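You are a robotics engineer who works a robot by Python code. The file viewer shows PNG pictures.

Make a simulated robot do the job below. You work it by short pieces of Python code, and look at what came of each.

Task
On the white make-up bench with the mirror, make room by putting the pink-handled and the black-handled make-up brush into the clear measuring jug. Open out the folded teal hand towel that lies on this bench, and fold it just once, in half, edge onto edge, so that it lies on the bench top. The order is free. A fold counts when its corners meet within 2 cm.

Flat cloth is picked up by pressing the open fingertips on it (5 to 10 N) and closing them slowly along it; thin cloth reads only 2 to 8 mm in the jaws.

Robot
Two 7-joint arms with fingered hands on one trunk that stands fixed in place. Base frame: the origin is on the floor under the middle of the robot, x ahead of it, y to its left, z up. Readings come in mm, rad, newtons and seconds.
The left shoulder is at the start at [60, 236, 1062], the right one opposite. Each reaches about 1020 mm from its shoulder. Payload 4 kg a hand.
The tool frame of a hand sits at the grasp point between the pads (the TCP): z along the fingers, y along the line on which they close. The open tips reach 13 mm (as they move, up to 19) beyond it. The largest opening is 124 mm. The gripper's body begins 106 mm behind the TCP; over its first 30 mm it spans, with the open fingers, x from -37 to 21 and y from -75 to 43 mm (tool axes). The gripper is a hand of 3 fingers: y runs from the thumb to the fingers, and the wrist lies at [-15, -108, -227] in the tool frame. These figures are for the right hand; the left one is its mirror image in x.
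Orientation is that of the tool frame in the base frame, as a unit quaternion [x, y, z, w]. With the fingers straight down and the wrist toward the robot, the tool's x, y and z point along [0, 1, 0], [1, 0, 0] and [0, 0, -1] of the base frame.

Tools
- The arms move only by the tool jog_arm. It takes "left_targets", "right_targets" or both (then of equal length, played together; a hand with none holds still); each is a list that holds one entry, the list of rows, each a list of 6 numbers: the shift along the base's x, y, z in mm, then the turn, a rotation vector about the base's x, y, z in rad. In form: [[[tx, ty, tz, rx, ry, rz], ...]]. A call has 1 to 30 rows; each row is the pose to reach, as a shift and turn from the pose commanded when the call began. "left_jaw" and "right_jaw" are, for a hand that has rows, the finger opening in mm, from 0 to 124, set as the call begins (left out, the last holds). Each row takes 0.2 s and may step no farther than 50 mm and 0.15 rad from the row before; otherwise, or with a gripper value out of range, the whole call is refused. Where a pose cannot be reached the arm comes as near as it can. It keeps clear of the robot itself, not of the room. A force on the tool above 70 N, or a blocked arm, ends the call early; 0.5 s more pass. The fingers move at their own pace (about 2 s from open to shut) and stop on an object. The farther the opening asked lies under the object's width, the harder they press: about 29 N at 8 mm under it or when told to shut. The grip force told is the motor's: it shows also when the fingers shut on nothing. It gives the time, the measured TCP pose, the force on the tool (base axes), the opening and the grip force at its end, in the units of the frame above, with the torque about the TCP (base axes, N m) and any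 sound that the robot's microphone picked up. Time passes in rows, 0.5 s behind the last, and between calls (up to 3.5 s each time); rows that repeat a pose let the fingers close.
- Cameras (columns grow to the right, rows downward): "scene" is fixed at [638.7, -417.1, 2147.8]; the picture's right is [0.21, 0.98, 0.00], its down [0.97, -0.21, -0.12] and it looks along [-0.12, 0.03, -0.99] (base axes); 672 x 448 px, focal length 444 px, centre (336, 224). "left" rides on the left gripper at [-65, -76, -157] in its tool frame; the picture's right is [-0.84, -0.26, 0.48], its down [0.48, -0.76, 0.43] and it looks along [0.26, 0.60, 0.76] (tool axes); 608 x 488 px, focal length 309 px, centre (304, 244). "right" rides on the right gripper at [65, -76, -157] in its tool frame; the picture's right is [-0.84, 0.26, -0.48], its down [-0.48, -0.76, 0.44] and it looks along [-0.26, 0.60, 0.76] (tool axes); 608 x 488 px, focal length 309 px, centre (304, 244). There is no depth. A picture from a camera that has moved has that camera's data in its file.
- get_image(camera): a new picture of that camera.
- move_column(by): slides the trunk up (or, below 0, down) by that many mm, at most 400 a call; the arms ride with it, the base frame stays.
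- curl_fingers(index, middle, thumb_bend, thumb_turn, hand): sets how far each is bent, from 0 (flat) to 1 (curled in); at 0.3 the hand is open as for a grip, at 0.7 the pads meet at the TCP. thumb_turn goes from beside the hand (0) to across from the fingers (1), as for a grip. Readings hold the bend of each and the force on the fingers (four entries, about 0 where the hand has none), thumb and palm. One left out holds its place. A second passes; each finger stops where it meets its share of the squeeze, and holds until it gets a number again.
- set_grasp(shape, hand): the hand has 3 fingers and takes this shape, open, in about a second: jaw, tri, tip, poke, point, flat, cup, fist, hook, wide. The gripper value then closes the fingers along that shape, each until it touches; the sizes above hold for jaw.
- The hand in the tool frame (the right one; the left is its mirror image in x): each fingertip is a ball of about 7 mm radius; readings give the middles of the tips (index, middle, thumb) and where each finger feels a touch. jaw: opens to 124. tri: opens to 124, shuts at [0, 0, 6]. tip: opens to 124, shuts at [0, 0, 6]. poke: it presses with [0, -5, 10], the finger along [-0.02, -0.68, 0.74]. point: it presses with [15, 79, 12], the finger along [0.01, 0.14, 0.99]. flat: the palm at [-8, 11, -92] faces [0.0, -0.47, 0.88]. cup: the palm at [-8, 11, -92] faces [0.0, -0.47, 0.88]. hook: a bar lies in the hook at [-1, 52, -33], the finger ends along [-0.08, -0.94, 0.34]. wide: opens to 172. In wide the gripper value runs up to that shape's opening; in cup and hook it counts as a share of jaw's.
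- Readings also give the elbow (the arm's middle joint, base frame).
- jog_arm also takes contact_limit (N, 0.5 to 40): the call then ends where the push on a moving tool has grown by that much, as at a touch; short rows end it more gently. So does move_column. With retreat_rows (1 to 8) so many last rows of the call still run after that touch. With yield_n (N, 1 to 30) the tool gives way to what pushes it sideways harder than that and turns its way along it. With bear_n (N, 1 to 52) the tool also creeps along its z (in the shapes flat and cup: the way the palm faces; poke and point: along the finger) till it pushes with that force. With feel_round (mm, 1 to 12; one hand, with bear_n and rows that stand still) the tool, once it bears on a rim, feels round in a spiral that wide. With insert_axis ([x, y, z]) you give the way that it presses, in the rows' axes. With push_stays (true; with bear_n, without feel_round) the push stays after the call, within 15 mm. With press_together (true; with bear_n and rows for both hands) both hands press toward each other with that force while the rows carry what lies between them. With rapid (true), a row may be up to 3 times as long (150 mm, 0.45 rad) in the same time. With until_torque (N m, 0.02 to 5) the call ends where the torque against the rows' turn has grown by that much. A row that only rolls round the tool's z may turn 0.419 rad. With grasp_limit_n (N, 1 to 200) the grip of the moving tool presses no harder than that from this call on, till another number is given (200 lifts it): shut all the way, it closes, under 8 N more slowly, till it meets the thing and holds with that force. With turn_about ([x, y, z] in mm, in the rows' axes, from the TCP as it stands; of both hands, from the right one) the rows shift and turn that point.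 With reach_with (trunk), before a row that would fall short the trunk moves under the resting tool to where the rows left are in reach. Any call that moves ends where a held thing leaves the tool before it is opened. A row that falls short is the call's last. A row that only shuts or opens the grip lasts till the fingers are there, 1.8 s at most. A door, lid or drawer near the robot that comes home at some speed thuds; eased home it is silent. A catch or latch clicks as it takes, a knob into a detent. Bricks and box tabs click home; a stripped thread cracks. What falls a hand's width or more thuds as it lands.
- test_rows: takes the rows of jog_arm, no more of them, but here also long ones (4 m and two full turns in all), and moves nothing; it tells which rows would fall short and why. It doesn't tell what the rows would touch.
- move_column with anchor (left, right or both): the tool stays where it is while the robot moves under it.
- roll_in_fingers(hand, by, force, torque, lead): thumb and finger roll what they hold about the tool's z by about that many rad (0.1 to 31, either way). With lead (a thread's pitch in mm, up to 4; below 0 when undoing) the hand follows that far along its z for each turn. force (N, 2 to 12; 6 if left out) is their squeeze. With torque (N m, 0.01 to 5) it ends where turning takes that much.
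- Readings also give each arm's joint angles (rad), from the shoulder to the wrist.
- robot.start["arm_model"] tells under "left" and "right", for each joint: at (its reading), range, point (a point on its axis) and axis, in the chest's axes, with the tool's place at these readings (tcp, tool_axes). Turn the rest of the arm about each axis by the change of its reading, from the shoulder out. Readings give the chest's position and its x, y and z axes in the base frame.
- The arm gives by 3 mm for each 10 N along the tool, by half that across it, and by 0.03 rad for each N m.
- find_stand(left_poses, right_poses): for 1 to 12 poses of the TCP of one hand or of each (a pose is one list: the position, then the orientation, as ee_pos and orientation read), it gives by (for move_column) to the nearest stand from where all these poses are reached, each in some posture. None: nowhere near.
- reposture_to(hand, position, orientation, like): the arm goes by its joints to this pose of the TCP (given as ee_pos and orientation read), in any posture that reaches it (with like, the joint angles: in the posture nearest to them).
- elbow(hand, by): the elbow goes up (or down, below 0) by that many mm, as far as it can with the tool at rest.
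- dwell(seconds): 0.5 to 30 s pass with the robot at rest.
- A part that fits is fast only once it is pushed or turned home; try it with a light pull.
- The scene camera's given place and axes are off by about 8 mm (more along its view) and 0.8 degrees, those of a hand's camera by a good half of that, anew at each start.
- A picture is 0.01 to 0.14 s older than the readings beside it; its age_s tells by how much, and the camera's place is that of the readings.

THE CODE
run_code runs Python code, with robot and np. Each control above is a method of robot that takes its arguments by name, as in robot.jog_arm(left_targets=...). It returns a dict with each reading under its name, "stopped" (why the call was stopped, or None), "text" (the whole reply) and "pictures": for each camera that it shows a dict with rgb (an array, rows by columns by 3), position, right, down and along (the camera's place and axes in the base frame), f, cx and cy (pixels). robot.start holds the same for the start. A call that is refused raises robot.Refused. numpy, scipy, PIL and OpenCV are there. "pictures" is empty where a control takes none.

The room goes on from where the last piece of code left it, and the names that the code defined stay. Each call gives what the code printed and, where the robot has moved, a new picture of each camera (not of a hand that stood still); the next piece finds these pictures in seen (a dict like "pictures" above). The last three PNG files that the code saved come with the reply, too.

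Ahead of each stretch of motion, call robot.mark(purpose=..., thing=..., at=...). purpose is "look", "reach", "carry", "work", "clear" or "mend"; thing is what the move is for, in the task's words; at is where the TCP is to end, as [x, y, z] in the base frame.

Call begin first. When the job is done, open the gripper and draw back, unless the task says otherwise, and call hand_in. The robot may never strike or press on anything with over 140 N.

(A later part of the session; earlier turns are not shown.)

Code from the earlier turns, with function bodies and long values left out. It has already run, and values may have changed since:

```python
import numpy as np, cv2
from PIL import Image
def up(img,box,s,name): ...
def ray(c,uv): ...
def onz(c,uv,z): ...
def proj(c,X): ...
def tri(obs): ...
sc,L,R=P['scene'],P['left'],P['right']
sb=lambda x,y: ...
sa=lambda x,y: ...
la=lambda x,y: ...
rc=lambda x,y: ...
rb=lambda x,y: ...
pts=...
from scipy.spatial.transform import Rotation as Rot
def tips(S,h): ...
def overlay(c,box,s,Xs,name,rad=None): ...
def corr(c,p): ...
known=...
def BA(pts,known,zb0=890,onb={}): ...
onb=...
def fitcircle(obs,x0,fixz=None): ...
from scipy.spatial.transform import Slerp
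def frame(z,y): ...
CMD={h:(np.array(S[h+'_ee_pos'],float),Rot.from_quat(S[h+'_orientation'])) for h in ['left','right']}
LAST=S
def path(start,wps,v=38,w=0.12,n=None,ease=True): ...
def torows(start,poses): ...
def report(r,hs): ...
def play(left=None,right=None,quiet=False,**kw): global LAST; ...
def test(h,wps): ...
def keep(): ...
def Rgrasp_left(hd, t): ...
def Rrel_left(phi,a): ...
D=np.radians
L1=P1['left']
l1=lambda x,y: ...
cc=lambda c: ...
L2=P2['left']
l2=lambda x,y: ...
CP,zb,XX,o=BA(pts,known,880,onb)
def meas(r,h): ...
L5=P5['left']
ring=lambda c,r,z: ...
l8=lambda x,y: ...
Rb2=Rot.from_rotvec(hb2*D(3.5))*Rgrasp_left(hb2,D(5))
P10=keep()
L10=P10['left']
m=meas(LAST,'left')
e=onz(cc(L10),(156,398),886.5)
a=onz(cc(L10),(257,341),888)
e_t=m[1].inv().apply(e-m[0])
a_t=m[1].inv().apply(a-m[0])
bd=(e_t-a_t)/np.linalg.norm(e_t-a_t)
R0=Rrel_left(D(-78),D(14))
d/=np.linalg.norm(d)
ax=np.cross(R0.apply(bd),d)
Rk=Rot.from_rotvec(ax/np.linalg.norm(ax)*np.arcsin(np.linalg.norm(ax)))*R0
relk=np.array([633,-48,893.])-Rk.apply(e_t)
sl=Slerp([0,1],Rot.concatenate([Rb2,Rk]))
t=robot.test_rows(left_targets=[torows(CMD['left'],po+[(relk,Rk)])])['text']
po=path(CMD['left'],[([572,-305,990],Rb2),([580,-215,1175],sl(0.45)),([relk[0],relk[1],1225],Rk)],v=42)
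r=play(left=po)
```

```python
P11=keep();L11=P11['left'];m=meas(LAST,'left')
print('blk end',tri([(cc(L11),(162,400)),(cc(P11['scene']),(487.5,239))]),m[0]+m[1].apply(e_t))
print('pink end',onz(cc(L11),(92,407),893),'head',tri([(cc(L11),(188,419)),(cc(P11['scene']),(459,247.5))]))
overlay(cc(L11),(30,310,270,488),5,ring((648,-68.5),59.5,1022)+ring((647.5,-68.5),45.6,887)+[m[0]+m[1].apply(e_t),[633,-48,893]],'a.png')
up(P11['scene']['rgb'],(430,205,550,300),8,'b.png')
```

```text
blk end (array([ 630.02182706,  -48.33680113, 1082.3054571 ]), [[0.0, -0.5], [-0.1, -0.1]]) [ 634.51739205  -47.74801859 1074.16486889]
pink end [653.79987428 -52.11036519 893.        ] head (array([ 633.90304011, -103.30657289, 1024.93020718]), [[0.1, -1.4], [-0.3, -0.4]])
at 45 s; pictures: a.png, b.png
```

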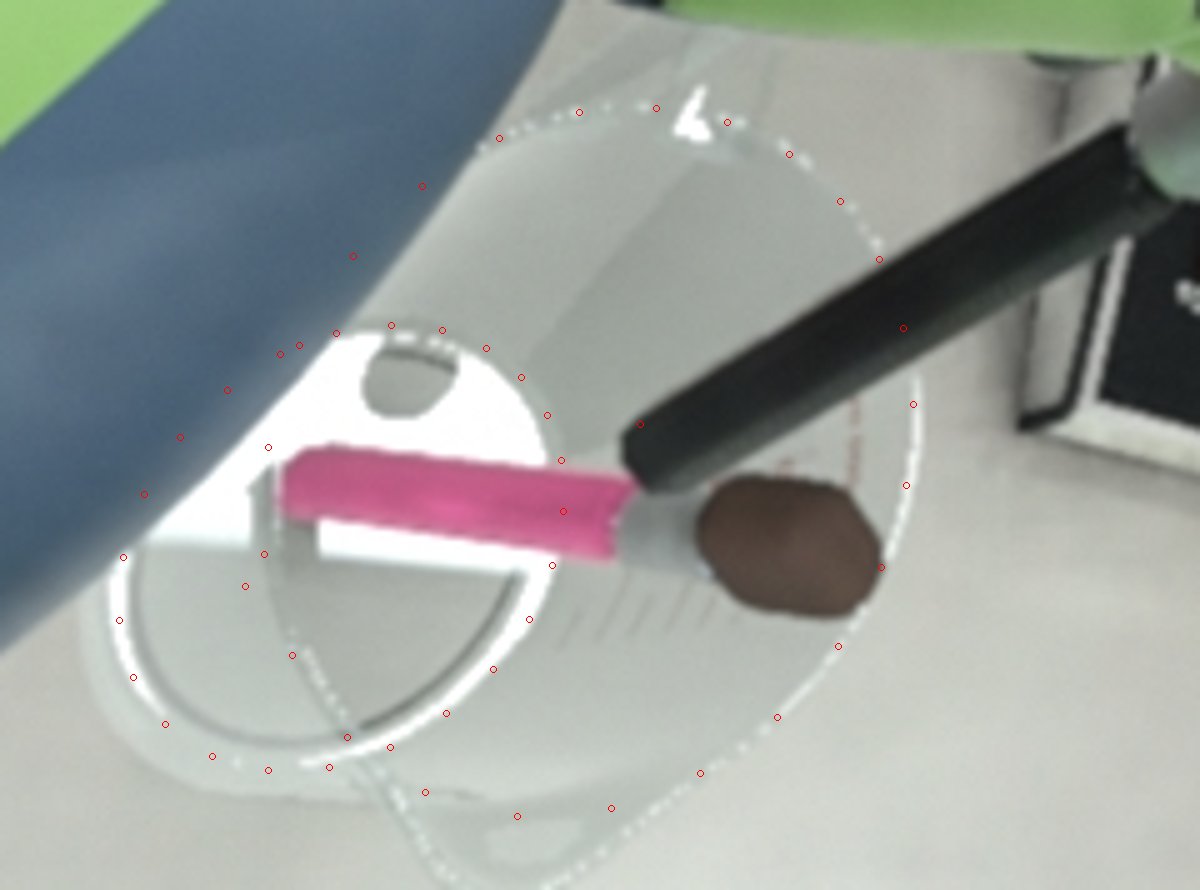

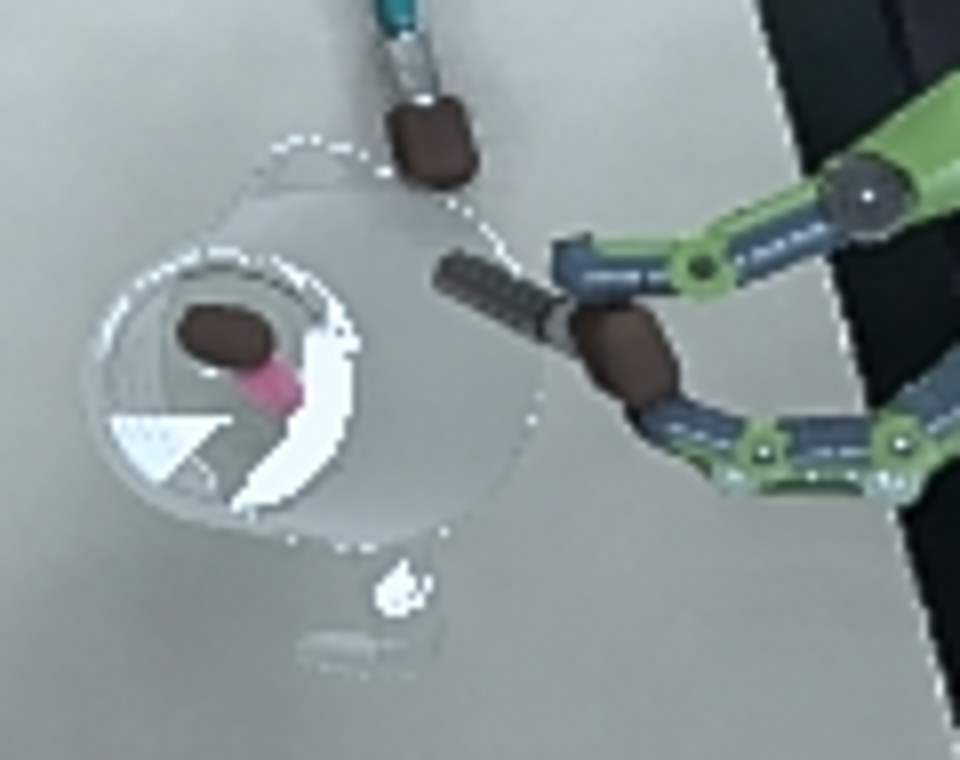

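```python
r=play(left=path(CMD['left'],[([relk[0],relk[1],1062],Rk)],v=36),quiet=True)
r=play(left=[(np.array([relk[0],relk[1],z]),Rk) for z in (1057,1052,1048,1045,1043)],contact_limit=2.5)
print(r['text'][:520])
```

```text
stopped: stopped in row 5 (left hand): the force on the tool changed by as much as was asked; the commanded pose now lies on the row's line, as far along as the tool got t 48.4
left pos [654.8, -58.4, 1044.0] F [-1.2, 1.1, 1.5] w 30.4 gf 9.4 ff [5.0, 4.7, 0.1, 0.0, 8.1, 0.0]
   tips [[-8.2, 22.4, 5.1], [8.0, 24.2, 5.3], [-0.5, -19.3, 8.4]] q [0.614, 0.967, 1.133, 2.075, 0.393, -0.513, 0.031] elb [355.6, 461.3, 1205.8]
clock: 48.4
left_ee_pos: [654.8, -58.4, 1044.0]
left_orientation: [0.449, 0.651, -0.43, 0.436]
left_wrist_force: [-1.2, 1.1, 1.5]
left_moment: [0.09, -0.06, 0.01]
left_width: 30.4
left_grasp_force: 9.4
left_shape: jaw
left_bend: [0.59, 0.59, 0.61, 1.0]
left_finger forces: [5.0, 4.7, 0.1, 0.0, 8.1, 0.0]
left_fingertips: [[-8.2, 22.4, 5.1], [8.0, 24.2, 5.3], [-0.5, -19.3, 8.4]]
left_touch: [[-9.3, 18.8, 5.5], [8.8, 18.5, 5.3], [-1.6, -9.2, -1.4]]
left_joint angles: [0.614, 0.967, 1.133, 2.075, 0.393, -0.513, 0.031]
l
at 48 s; pictures: scene, left
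```

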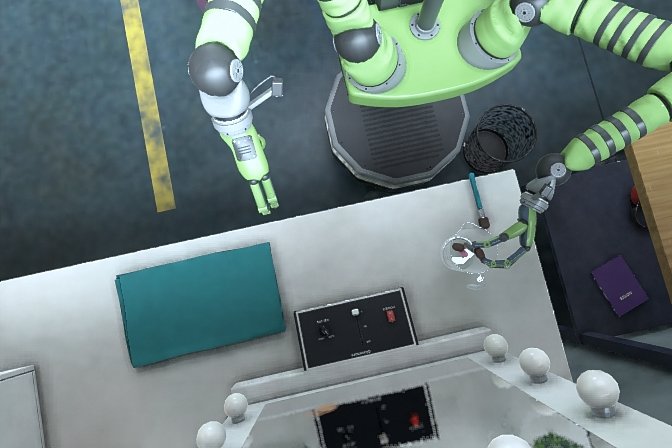

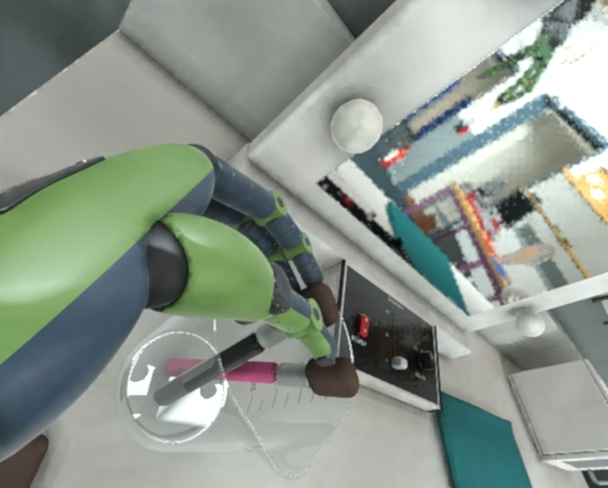

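```python
CMD['left']=(CMD['left'][0],Rk)
robot.mark(purpose="clear",thing="black-handled make-up brush",at=[655,-58,1045])
r=play(left=[(CMD['left'][0]+[0,0,1.5],Rk)],left_jaw=48)
```

```text
stopped: None t 49.2
left pos [655.6, -58.9, 1046.7] F [-0.3, -0.5, 0.7] w 36.8 gf 0.0 ff [0.0, 0.5, 0.0, 0.0, 0.0, 0.0]
   tips [[-8.6, 27.7, 5.4], [8.7, 27.2, 3.8], [-0.5, -23.5, 7.9]] q [0.616, 0.963, 1.133, 2.073, 0.396, -0.508, 0.033] elb [356.8, 463.7, 1206.6]
at 49 s; pictures: scene, left
```

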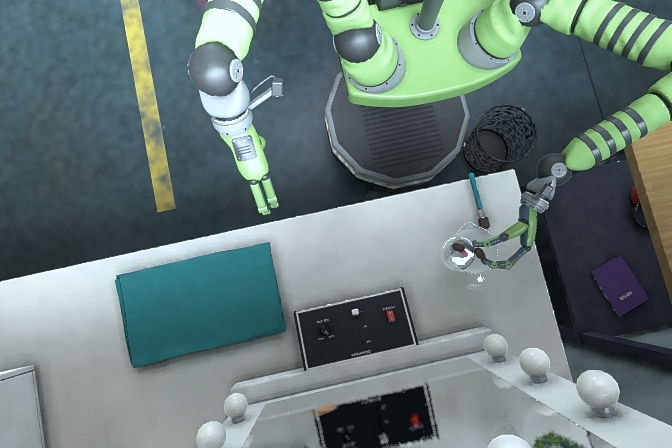

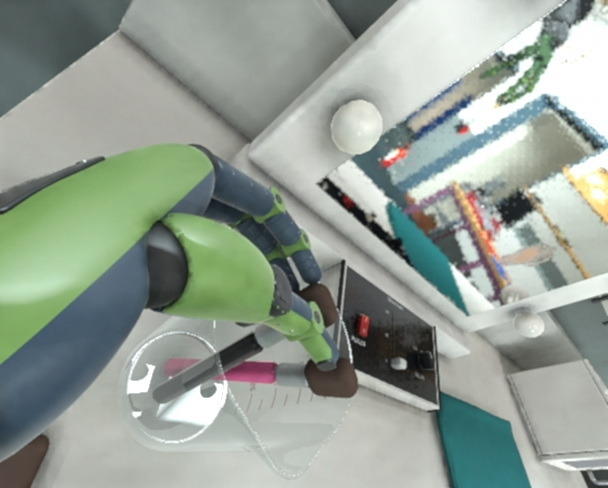

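```python
def Rdown(az,lean=0,tilt=0):
    # az: azimuth of tool y; lean>0: fingers point outward along tool y; tilt about tool y
    R=frame([0,0,-1],[np.cos(D(az)),np.sin(D(az)),0])
    return R*Rot.from_rotvec([-D(lean),0,0])*Rot.from_rotvec([0,D(tilt),0])
print(Rdown(-90,10).as_matrix().round(2))
Rw=Rdown(-70);sl=Slerp([0,1],Rot.concatenate([Rk,Rw]))
p0=CMD['left'][0]
wl=[(p0+[0,12,55],Rk),([590,-20,1150],sl(0.35)),([420,-20,1120],Rw)]
Rt=Rdown(-80,4)
wr=[([545,-585,1010],Rt)]
nl=len(path(CMD['left'],wl));nr=len(path(CMD['right'],wr));n=max(nl,nr);print(nl,nr)
pl=path(CMD['left'],wl,n=n);pr=path(CMD['right'],wr,n=n)
print(robot.test_rows(left_targets=[torows(CMD['left'],pl)],right_targets=[torows(CMD['right'],pr)])['text'])
test('right',[([545,-585,1010],Rt),([560,-595,897],Rt),([505,-585,905],Rt),([500,-480,905],Rt)])
```

```text
[[ 1.    0.    0.  ]
 [ 0.   -0.98 -0.17]
 [ 0.    0.17 -0.98]]
20 14
every row is in reach
left fingertips at the last pose, as now bent (base frame): [[424.0, -53.0, 1116.0], [441.0, -50.0, 1117.0], [410.0, 8.0, 1114.0]]
right fingertips at the last pose, as now bent (base frame): [[564.0, -652.0, 1011.0], [547.0, -655.0, 1011.0], [532.0, -517.0, 1004.0]]
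every row is in reach
right fingertips at the last pose, as now bent (base frame): [[519.0, -547.0, 906.0], [502.0, -550.0, 906.0], [487.0, -412.0, 899.0]]
at 50 s; pictures: scene, left
```

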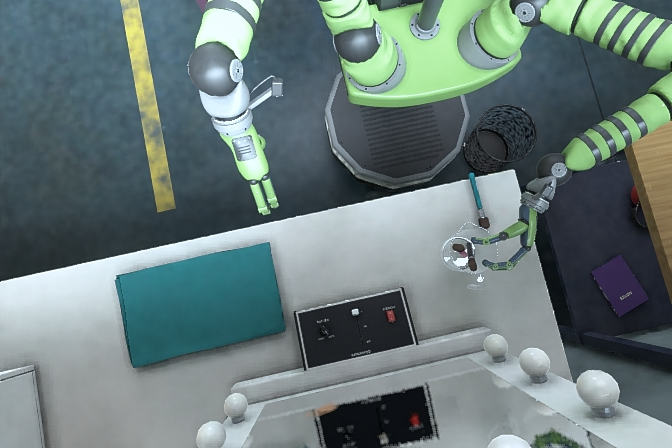

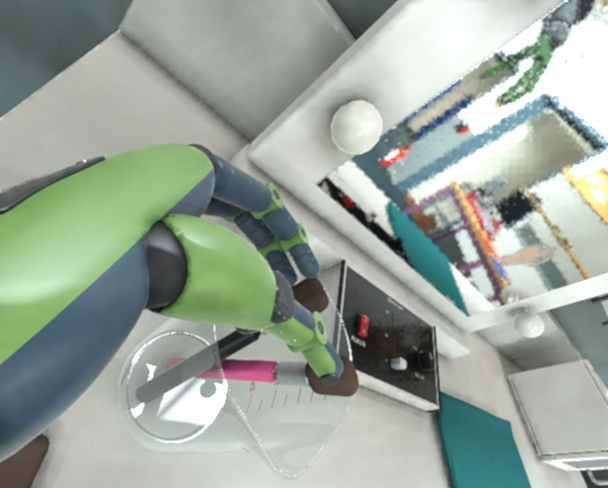

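```python
robot.mark(purpose="reach",thing="teal hand towel",at=[560,-595,897])
r=play(left=pl,right=pr,right_jaw=64)
```

```text
stopped: None t 54.9
left pos [421.4, -21.1, 1121.5] F [0.1, 0.7, -0.4] w 48.6 gf 0.0 ff [0.0, 0.1, 0.0, 0.0, 0.0, 0.0]
   tips [[-8.0, 32.4, 5.6], [8.9, 31.0, 4.7], [0.2, -31.9, 7.2]] q [0.283, 0.18, 0.988, 2.046, -0.124, 0.668, -0.504] elb [158.0, 360.9, 1427.9]
right pos [544.6, -584.4, 1011.6] F [0.5, -0.1, -0.3] w 63.5 gf 0.1 ff [0.0, 0.0, 0.0, 0.0, 0.0, 0.0]
   tips [[7.7, 39.1, 4.9], [-9.3, 38.7, 5.1], [-0.3, -40.0, 6.1]] q [0.536, 0.227, 0.229, 1.838, -1.309, 0.993, 1.787] elb [172.2, -422.0, 1397.6]
at 55 s; pictures: scene, right, left
```

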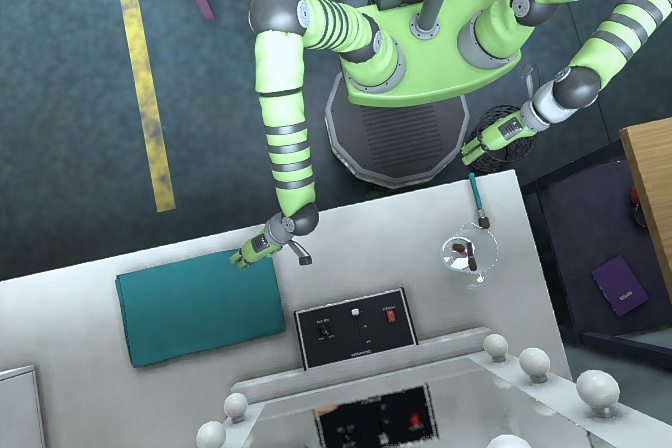

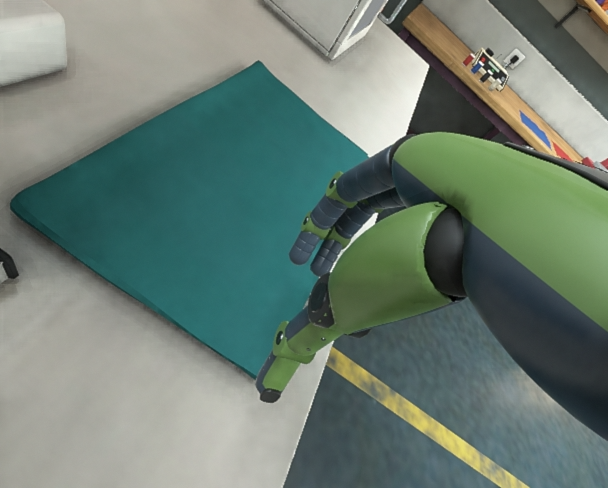

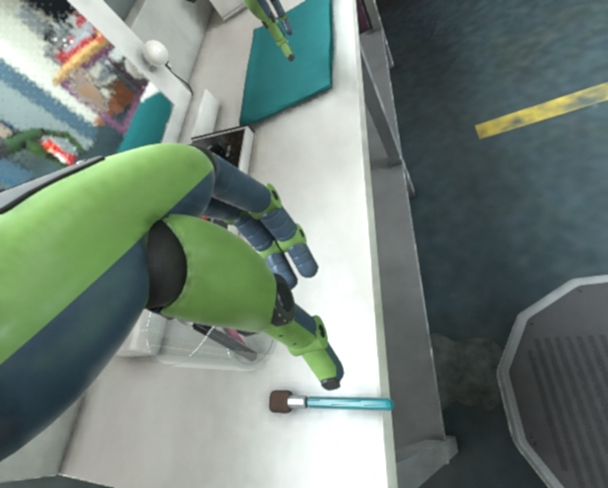

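```python
P12=keep();R12=P12['right'];S12=LAST
def upg(img,box,s,name,gain=2.0):
    x0,y0,x1,y1=box
    a=img[y0:y1,x0:x1].astype(float)/255
    a=np.clip(a*gain,0,1)**0.85
    im=Image.fromarray((a*255).astype(np.uint8)).resize(((x1-x0)*s,(y1-y0)*s),Image.BICUBIC)
    if name: im.save(name)
    return im
upg(R12['rgb'],(0,160,290,400),5,'a.png')
upg(R12['rgb'],(0,40,380,240),4,'b.png')
```

```text
at 55 s; pictures: a.png, b.png
```

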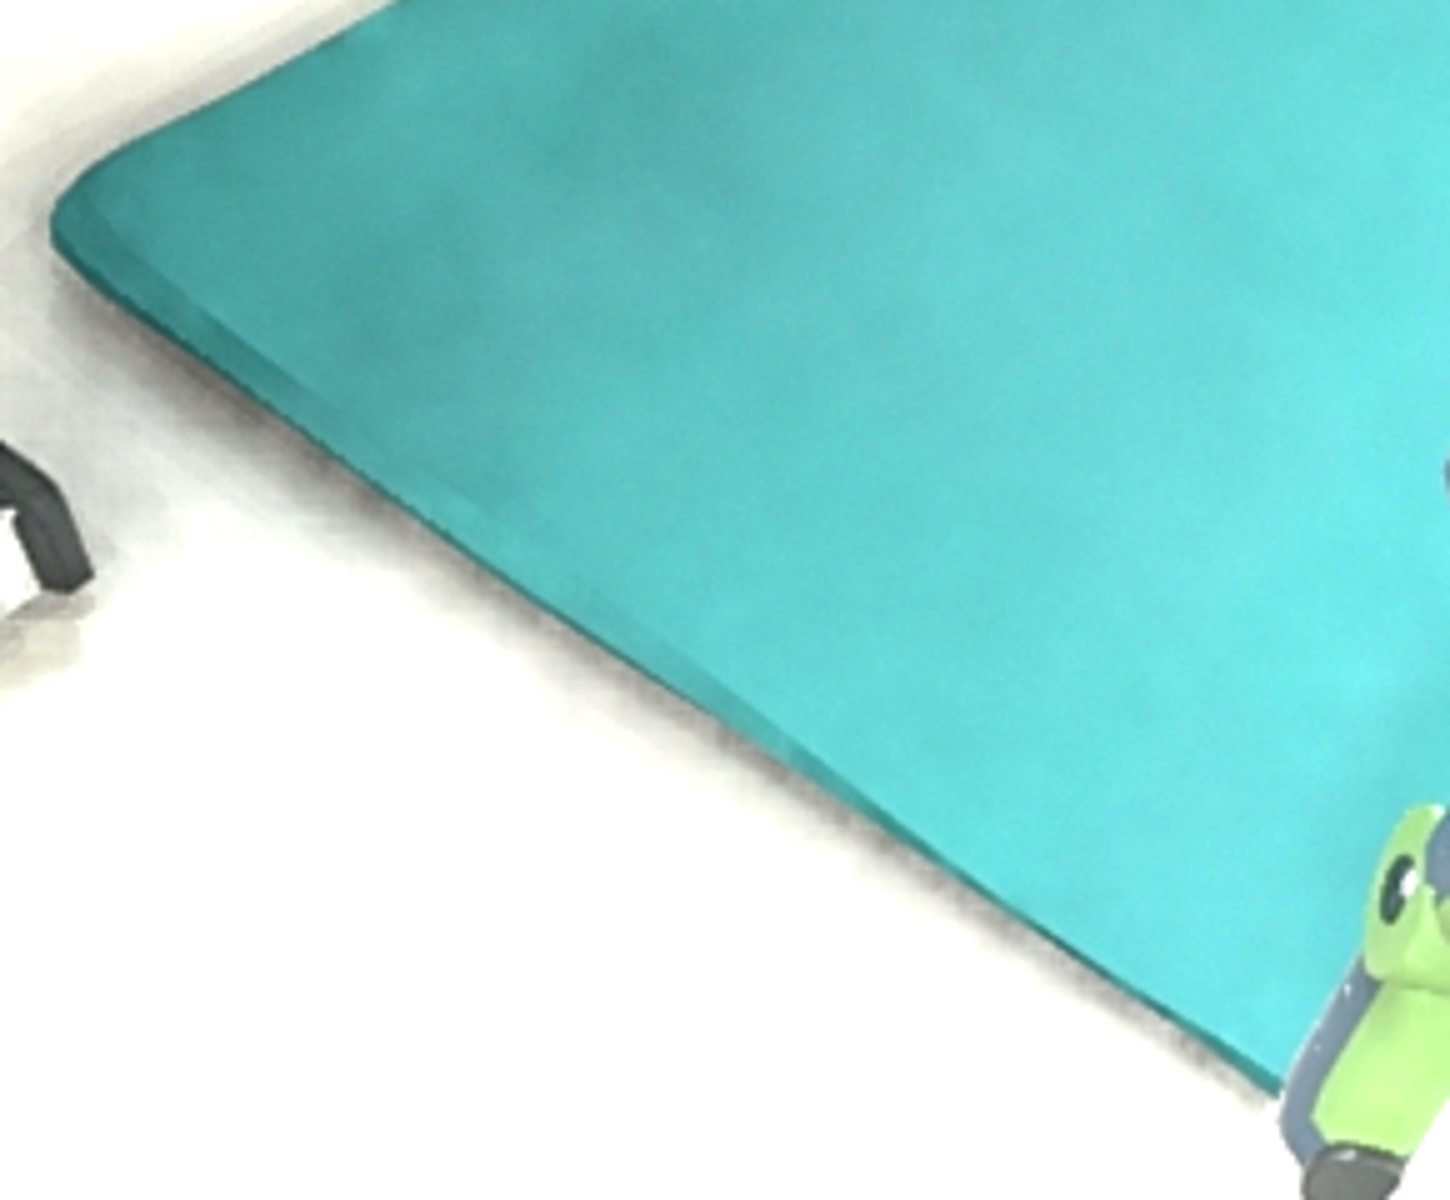

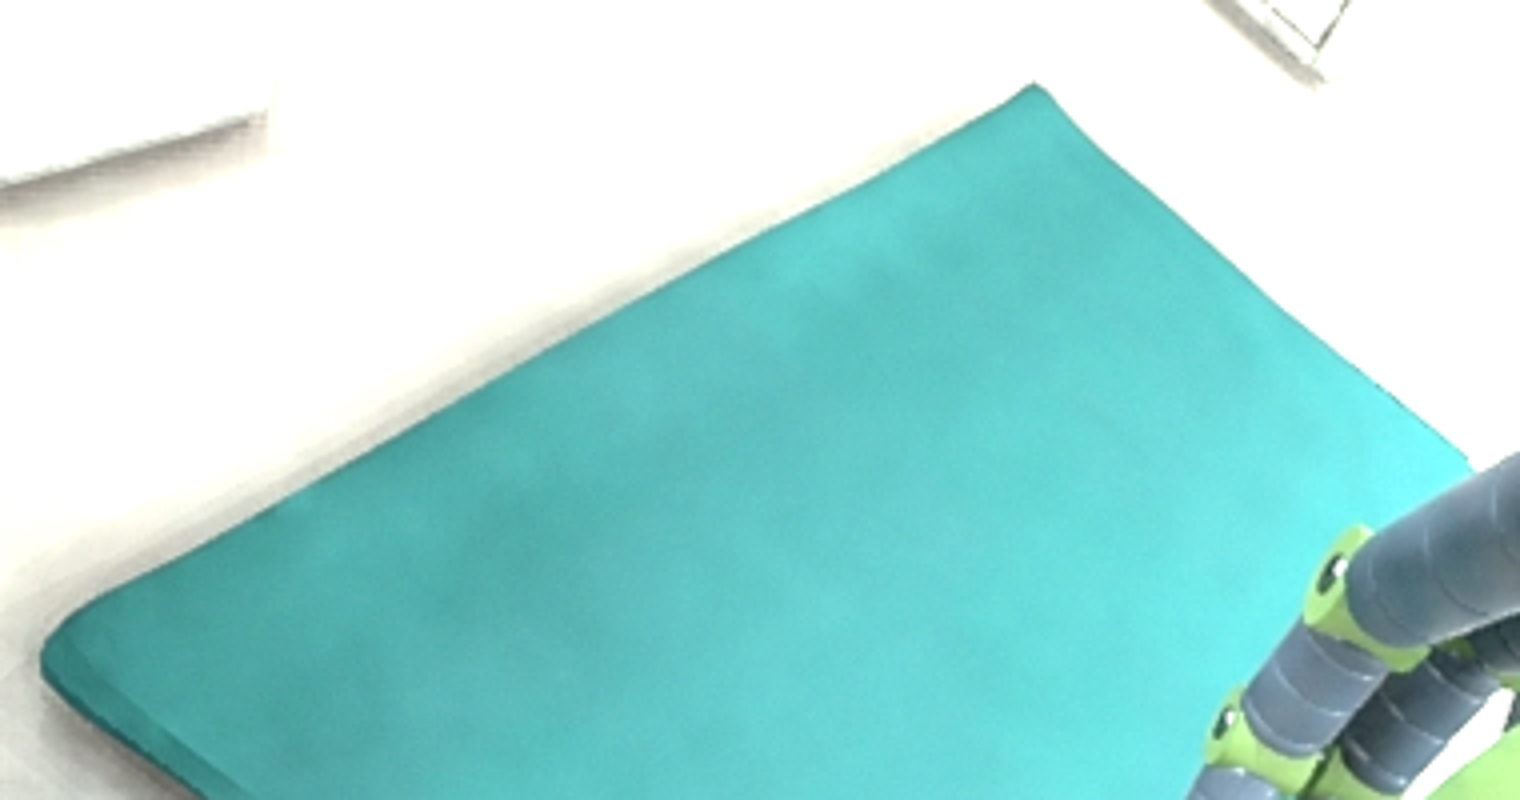

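```python
pts['tw_fr']=[(sc,sa(218,790)),(L1,(140+108/8,10+725/8)),(L2,(110+165/8,645/8)),(R12,(1035/4,40+84/4)),(L5,(330+538/4,190+393/4))]
pts['tw_fl']=[(sc,sa(975,604)),(R12,(55/5,160+222/5))]
pts['tw_nl_top']=[(L1,(140+995/8,10+760/8)),(L2,(110+990/8,545/8)),(R,rb(133,660))]
pts['tw_nr_top']=[(sc,sa(150,330)),(L1,(140+630/8,10+68/8)),(R,rb(1022,1058)),(L5,(330+757/4,190+687/4))]
pts['boxR_bot']=[(R,rc(1057,957)),(R12,(80/5,160+590/5)),(sc,sb(20,650))]
onb['boxR_bot']=(2,3)
t12=tips(S12,'right')
known.append((R12,(299,255.5),t12[0],1.5))
def BA2():
    global CP,zb,XX
    CP,zb,XX,o=BA(pts,known,880,onb)
    print({k:np.round(v,4) for k,v in CP.items()},zb,o.cost)
    for k,v in XX.items():
        if k.startswith('tw') or k.startswith('box'): print(k,np.round(v,1),[np.round(proj(corr(c,CP[c['name']]),v)-uv,1).tolist() for c,uv in pts[k]])
BA2()
for z in (890,895,900): print(z,[np.round(onz(cc(R12),(x/5,160+y/5),z)) for x,y in [(1280,1095),(900,835),(500,570),(150,325)]])
```

```text
{'scene': array([-7.97600e-01,  6.27850e+00,  1.77442e+01, -1.20000e-03,
       -0.00000e+00,  1.80000e-03]), 'left': array([-1.7489, -0.6201, -1.5149, -0.0063,  0.0071,  0.0033]), 'right': array([ 2.0571,  2.2141,  2.052 , -0.0041,  0.0032,  0.0031])} 883.8574340052166 33.14974579367237
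boxcorner_top [ 713.5 -256.8  911.3] [[-0.1, -0.4], [-0.9, 0.5], [0.4, -0.0], [-0.2, 1.0], [0.1, -1.7]]
boxcorner_bot [ 707.6 -247.2  886. ] [[-1.0, -0.0], [-0.1, -0.9], [0.3, 0.4], [-0.1, -2.4]]
tw_nl [ 506.1 -581.   886. ] [[-0.2, 0.6], [-0.2, 0.3], [0.5, 0.9], [-0.5, -0.6]]
tw_fl [ 751.7 -586.   893.5] [[-0.2, -0.0], [-0.0, 0.0]]
tw_nr [  504.4 -1015.5   881.9] [[0.2, 0.5], [0.1, -0.2], [0.2, -0.6]]
tw_fr [ 757.9 -999.2  904.9] [[-0.1, -0.5], [-0.1, 0.7], [0.0, 0.1], [0.3, 0.0], [0.1, -0.7]]
tw_nl_top [ 507.5 -583.1  896.3] [[-0.7, 0.7], [0.2, -0.3], [-0.1, 0.4]]
tw_nr_top [ 510.7 -999.4  899.8] [[-0.2, 0.6], [0.3, -0.3], [-0.3, -0.3], [0.2, 0.2]]
boxR_bot [ 707.8 -548.   883.8] [[-0.1, -0.1], [0.0, -0.3], [0.5, -1.0]]
890 [array([ 513., -581.,  890.]), array([ 593., -581.,  890.]), array([ 669., -581.,  890.]), array([ 732., -582.,  890.])]
895 [array([ 514., -579.,  895.]), array([ 592., -580.,  895.]), array([ 667., -579.,  895.]), array([ 730., -581.,  895.])]
900 [array([ 516., -577.,  900.]), array([ 592., -578.,  900.]), array([ 666., -578.,  900.]), array([ 727., -579.,  900.])]
at 55 s; pictures: none, as the robot has not moved
```

```python
Rt=Rdown(-85,4)
r=play(right=path(CMD['right'],[([545,-589,916],Rt)],v=30),quiet=True)
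r=play(right=[(np.array([545,-589,z]),Rt) for z in (911,906,902,899,896,894,892,890)],contact_limit=6)
print(np.round(tips(r,'right'),1));print([l for l in r['text'].split('\n') if 'touch' in l])
```

```text
stopped: stopped in row 7 (right hand): the force on the tool changed by as much as was asked; the commanded pose now lies on the row's line, as far along as the tool got t 58.5
right pos [543.8, -588.8, 900.5] F [-1.0, 1.2, 4.6] w 62.8 gf 0.0 ff [0.0, 0.0, 0.0, 0.0, 0.0, 0.0]
   tips [[7.7, 39.1, 4.9], [-9.3, 38.7, 5.1], [-0.3, -40.0, 6.1]] q [0.552, 0.408, 0.18, 1.892, -1.504, 0.974, 2.112] elb [230.3, -447.5, 1355.1]
[[ 554.9 -627.4  898.9]
 [ 537.9 -628.4  898.7]
 [ 540.1 -549.6  891.1]]
[]
at 59 s; pictures: scene, right
```

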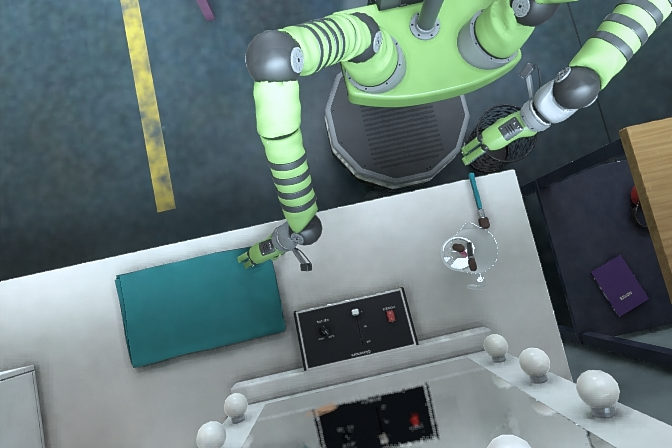

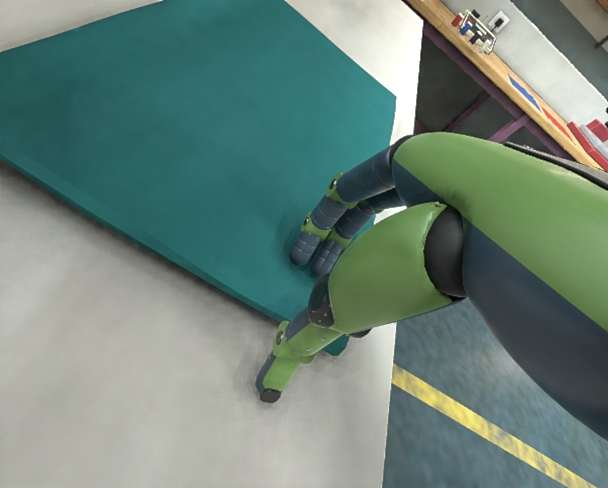

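```python
P13=keep()
CMD['right']=(CMD['right'][0],Rt)
robot.mark(purpose="work",thing="teal hand towel",at=[544,-589,899])
r=play(right=[CMD['right']]*10,right_jaw=0,bear_n=6,grasp_limit_n=20)
print(np.round(tips(r,'right'),1));print([l for l in r['text'].split('\n') if 'touch' in l or 'bear' in l])
```

```text
stopped: None t 62.2
right pos [542.9, -589.7, 900.6] F [-0.3, -2.3, 5.4] w 9.9 gf 19.8 ff [0.0, 0.0, 0.0, 0.0, 0.0, 0.1]
   tips [[8.7, 15.5, 4.1], [-8.8, 16.0, 3.0], [-0.4, -6.0, 6.4]] q [0.553, 0.405, 0.182, 1.894, -1.499, 0.969, 2.11] elb [227.2, -445.7, 1358.6]
[[ 552.9 -604.7  897.8]
 [ 535.5 -606.6  898.8]
 [ 542.1 -584.3  893.7]]
[]
at 62 s; pictures: scene, right
```

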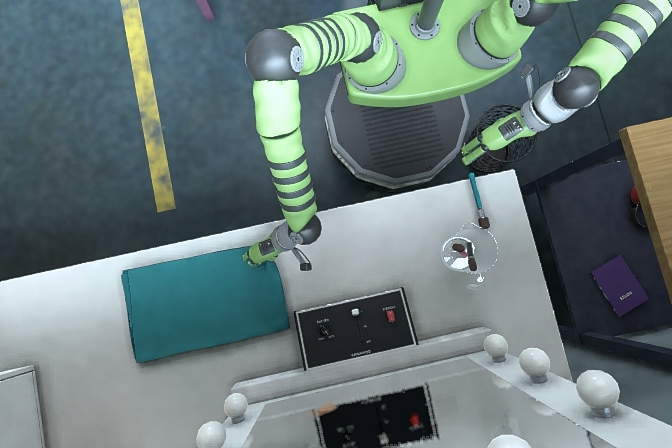

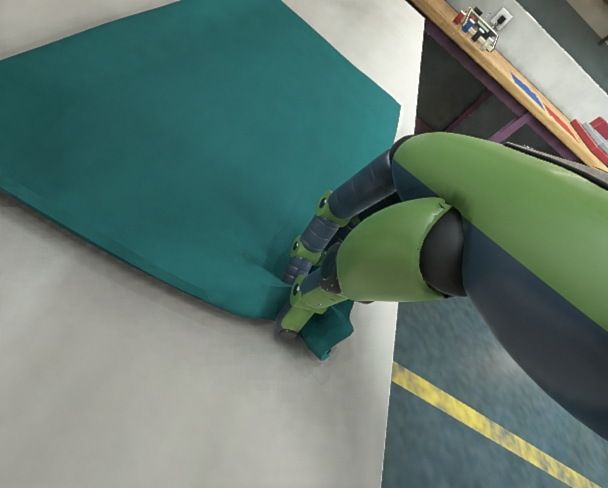

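```python
P14=keep()
a=upg(P13['scene']['rgb'],(105,255,165,375),10,None,1.5);b=upg(P14['scene']['rgb'],(105,255,165,375),10,None,1.5)
im=Image.new('RGB',(1200,1200));im.paste(a,(0,0));im.paste(b,(600,0));im.save('a.png')
upg(P14['right']['rgb'],(200,200,400,380),6,'b.png')
```

```text
at 62 s; pictures: a.png, b.png
```

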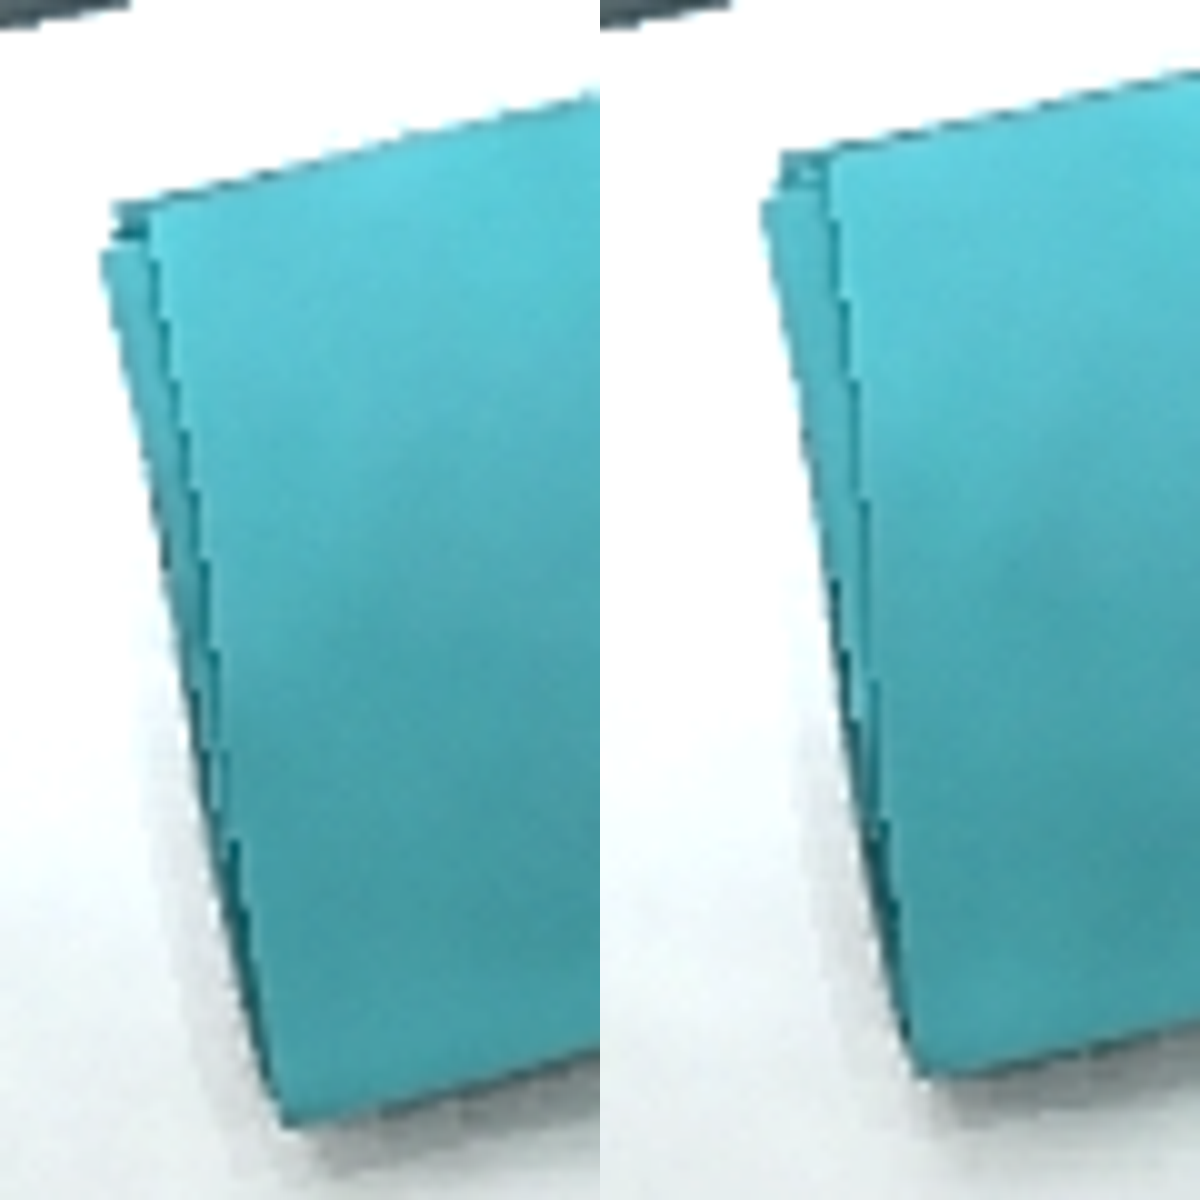

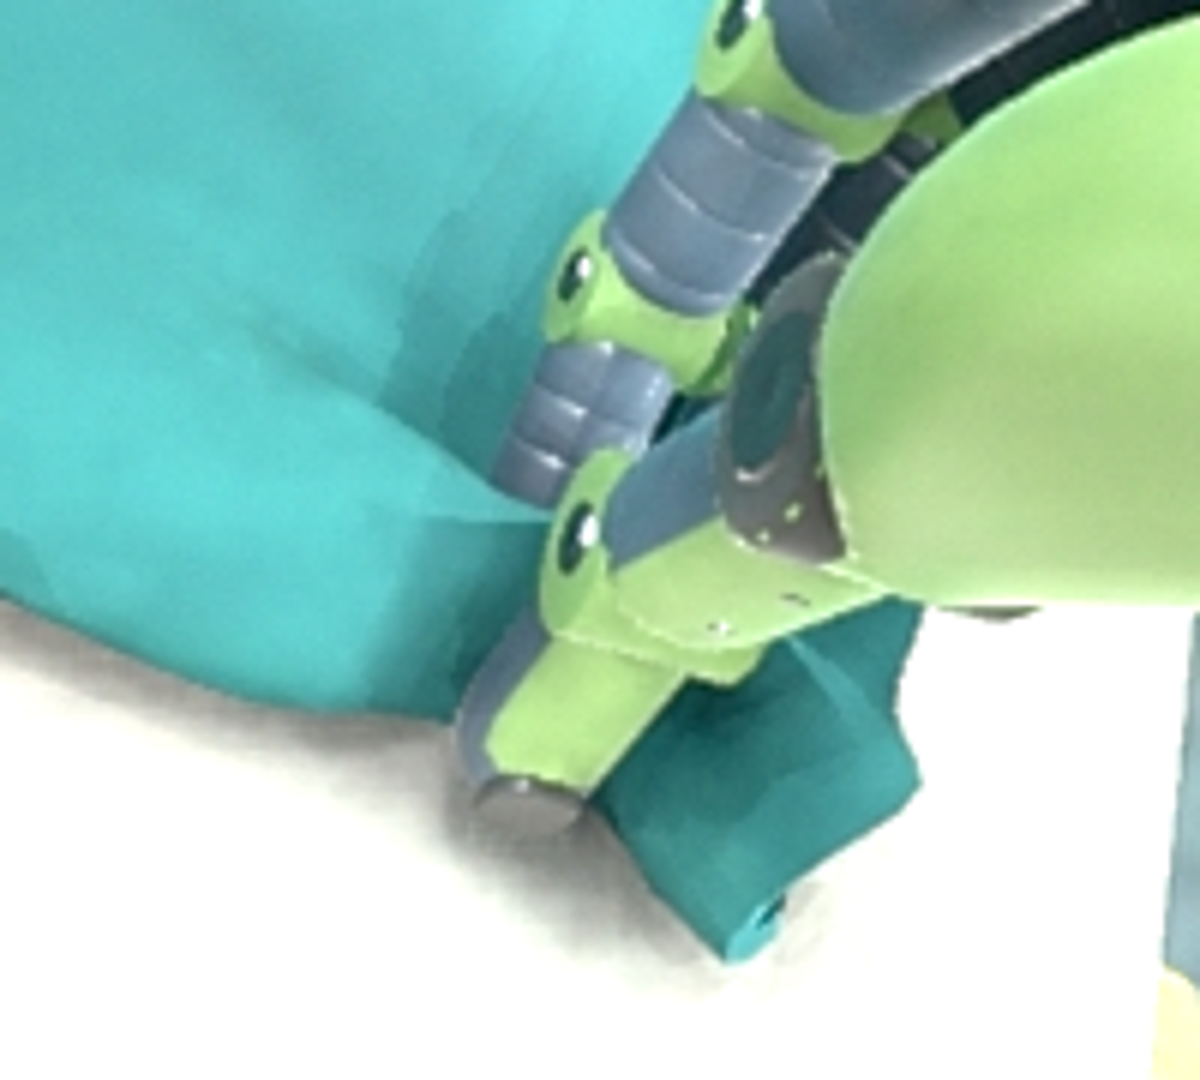

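```python
s14=cc(P14['scene'])
cor={k:onz(s14,uv,z)[:2] for k,uv,z in [('nr',(123.2,270.3),884),('fr',(137,362.5),903),('fl',(289,327),893)]}
cor['nl']=onz(cc(P14['right']),(322,360),886)[:2];print(cor)
def simdrag(wps):
    C=np.array([cor[k] for k in ('nl','fl','fr','nr')]);p=np.array([543,-595.])
    for w in wps:
        w=np.array(w,float);n=int(np.linalg.norm(w-p)/2)+1;d=(w-p)/n
        for i in range(n):
            c0=C.mean(0);r=p-c0;t=np.array([-r[1],r[0]]);M=np.eye(2)+np.outer(t,t)/18200;f=np.linalg.solve(M,d);om=t@f/18200
            Rm=np.array([[np.cos(om),-np.sin(om)],[np.sin(om),np.cos(om)]]);C=(C-c0)@Rm.T+c0+f;p=p+d
        print(np.round(p),np.round(C).tolist())
simdrag([(520,-600),(498,-598),(492,-580),(494,-550),(496,-520)])
```

```text
{'nr': array([ 493.77899308, -994.79599824]), 'fr': array([ 747.37024746, -988.76469108]), 'fl': array([ 744.37377382, -572.87575461]), 'nl': array([ 511.97299725, -579.19204699])}
[ 520. -600.] [[488.0, -587.0], [719.0, -562.0], [754.0, -977.0], [502.0, -1002.0]]
[ 498. -598.] [[465.0, -587.0], [694.0, -548.0], [755.0, -960.0], [505.0, -1001.0]]
[ 492. -580.] [[459.0, -568.0], [689.0, -533.0], [744.0, -945.0], [493.0, -983.0]]
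[ 494. -550.] [[462.0, -537.0], [693.0, -514.0], [726.0, -929.0], [473.0, -952.0]]
[ 496. -520.] [[465.0, -505.0], [697.0, -494.0], [708.0, -910.0], [455.0, -921.0]]
at 62 s; pictures: none, as the robot has not moved
```

```python
robot.mark(purpose="carry",thing="teal hand towel",at=[494,-517,903])
wps=[([520,-595,906],Rt),([496,-592,906],Rt),([490,-573,906],Rt),([492,-545,906],Rt),([494,-517,904],Rt)]
CMD['right']=(CMD['right'][0],Rt)
r=play(right=path(CMD['right'],wps,v=12))
```

```text
stopped: None t 65.2
right pos [494.7, -516.2, 903.9] F [-0.4, -2.2, 2.5] w 10.6 gf 20.1 ff [0.0, 0.0, 0.0, 0.1, 0.1, 0.1]
   tips [[6.9, 13.7, 3.9], [-8.8, 14.5, 4.3], [-0.6, -6.1, 7.8]] q [0.478, 0.302, 0.199, 2.135, -1.511, 1.014, 2.281] elb [199.5, -420.2, 1386.0]
at 65 s; pictures: scene, right
```

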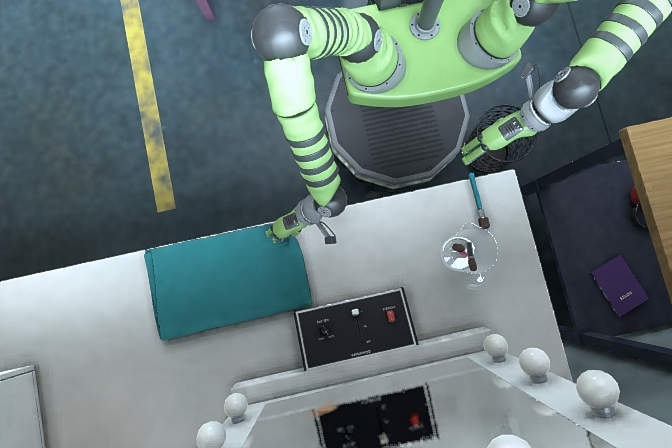

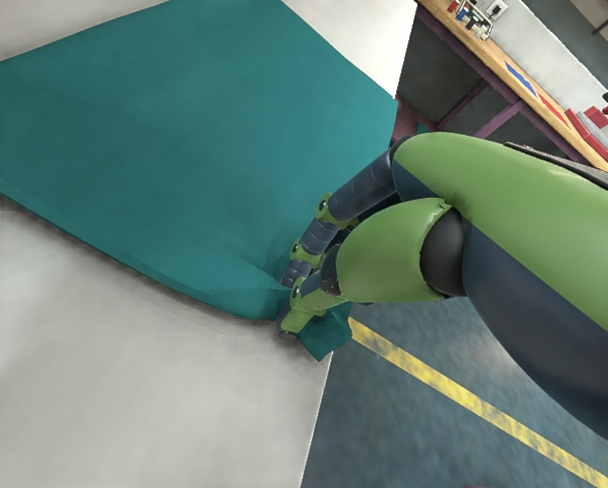

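```python
P15=keep()
Re=Rdown(-88,0)
p0=CMD['right'][0]
robot.mark(purpose="reach",thing="teal hand towel",at=[505,-890,935])
po=[(p0+[0,0,2],Rt),(p0+[0,0,5],Rt),(p0+[0,0,10],Rt)]
po+=path(po[-1],[(p0+[0,-15,55],Rt),([500,-760,975],Re),([505,-880,945],Re)])
r=play(right=po,right_jaw=60)
```

```text
stopped: None t 68.8
right pos [504.9, -879.5, 944.5] F [0.6, -0.2, 0.3] w 62.5 gf 0.0 ff [0.1, 0.1, 0.0, 0.0, 0.1, 0.0]
   tips [[7.9, 36.9, 5.3], [-8.5, 37.2, 5.3], [0.5, -39.8, 7.3]] q [0.922, 0.6, 0.159, 1.131, -1.014, 0.822, 1.199] elb [217.8, -529.4, 1280.3]
at 69 s; pictures: scene, right
```

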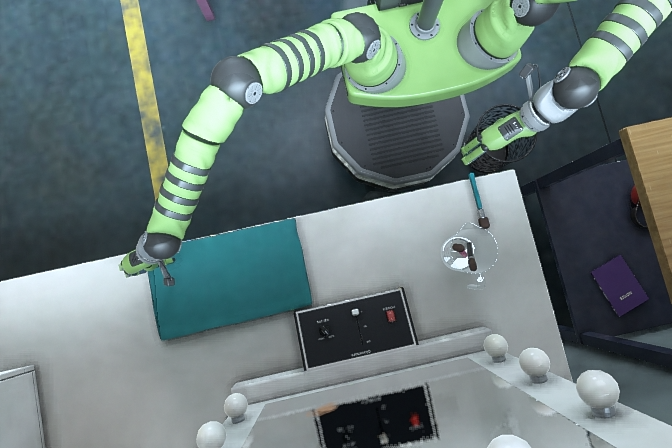

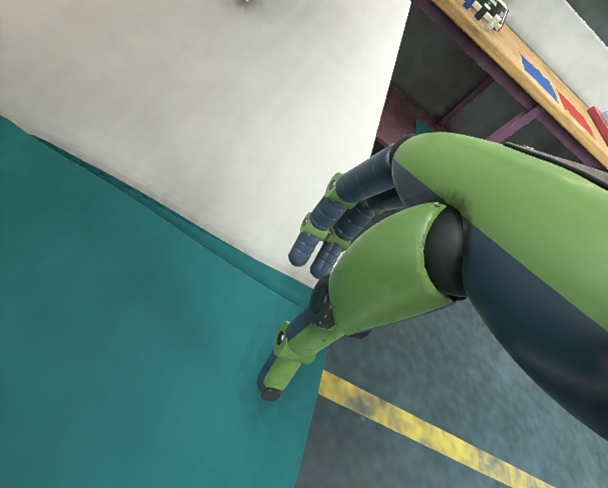

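```python
P16=keep();R16=P16['right'];S16=LAST
upg(R16['rgb'],(0,100,350,340),4,'a.png',2.5)
upg(P15['scene']['rgb'],(135,235,195,350),10,'b.png',1.5)
upg(P16['scene']['rgb'],(110,200,330,350),6,'c.png',1.5)
```

```text
at 69 s; pictures: a.png, b.png, c.png
```

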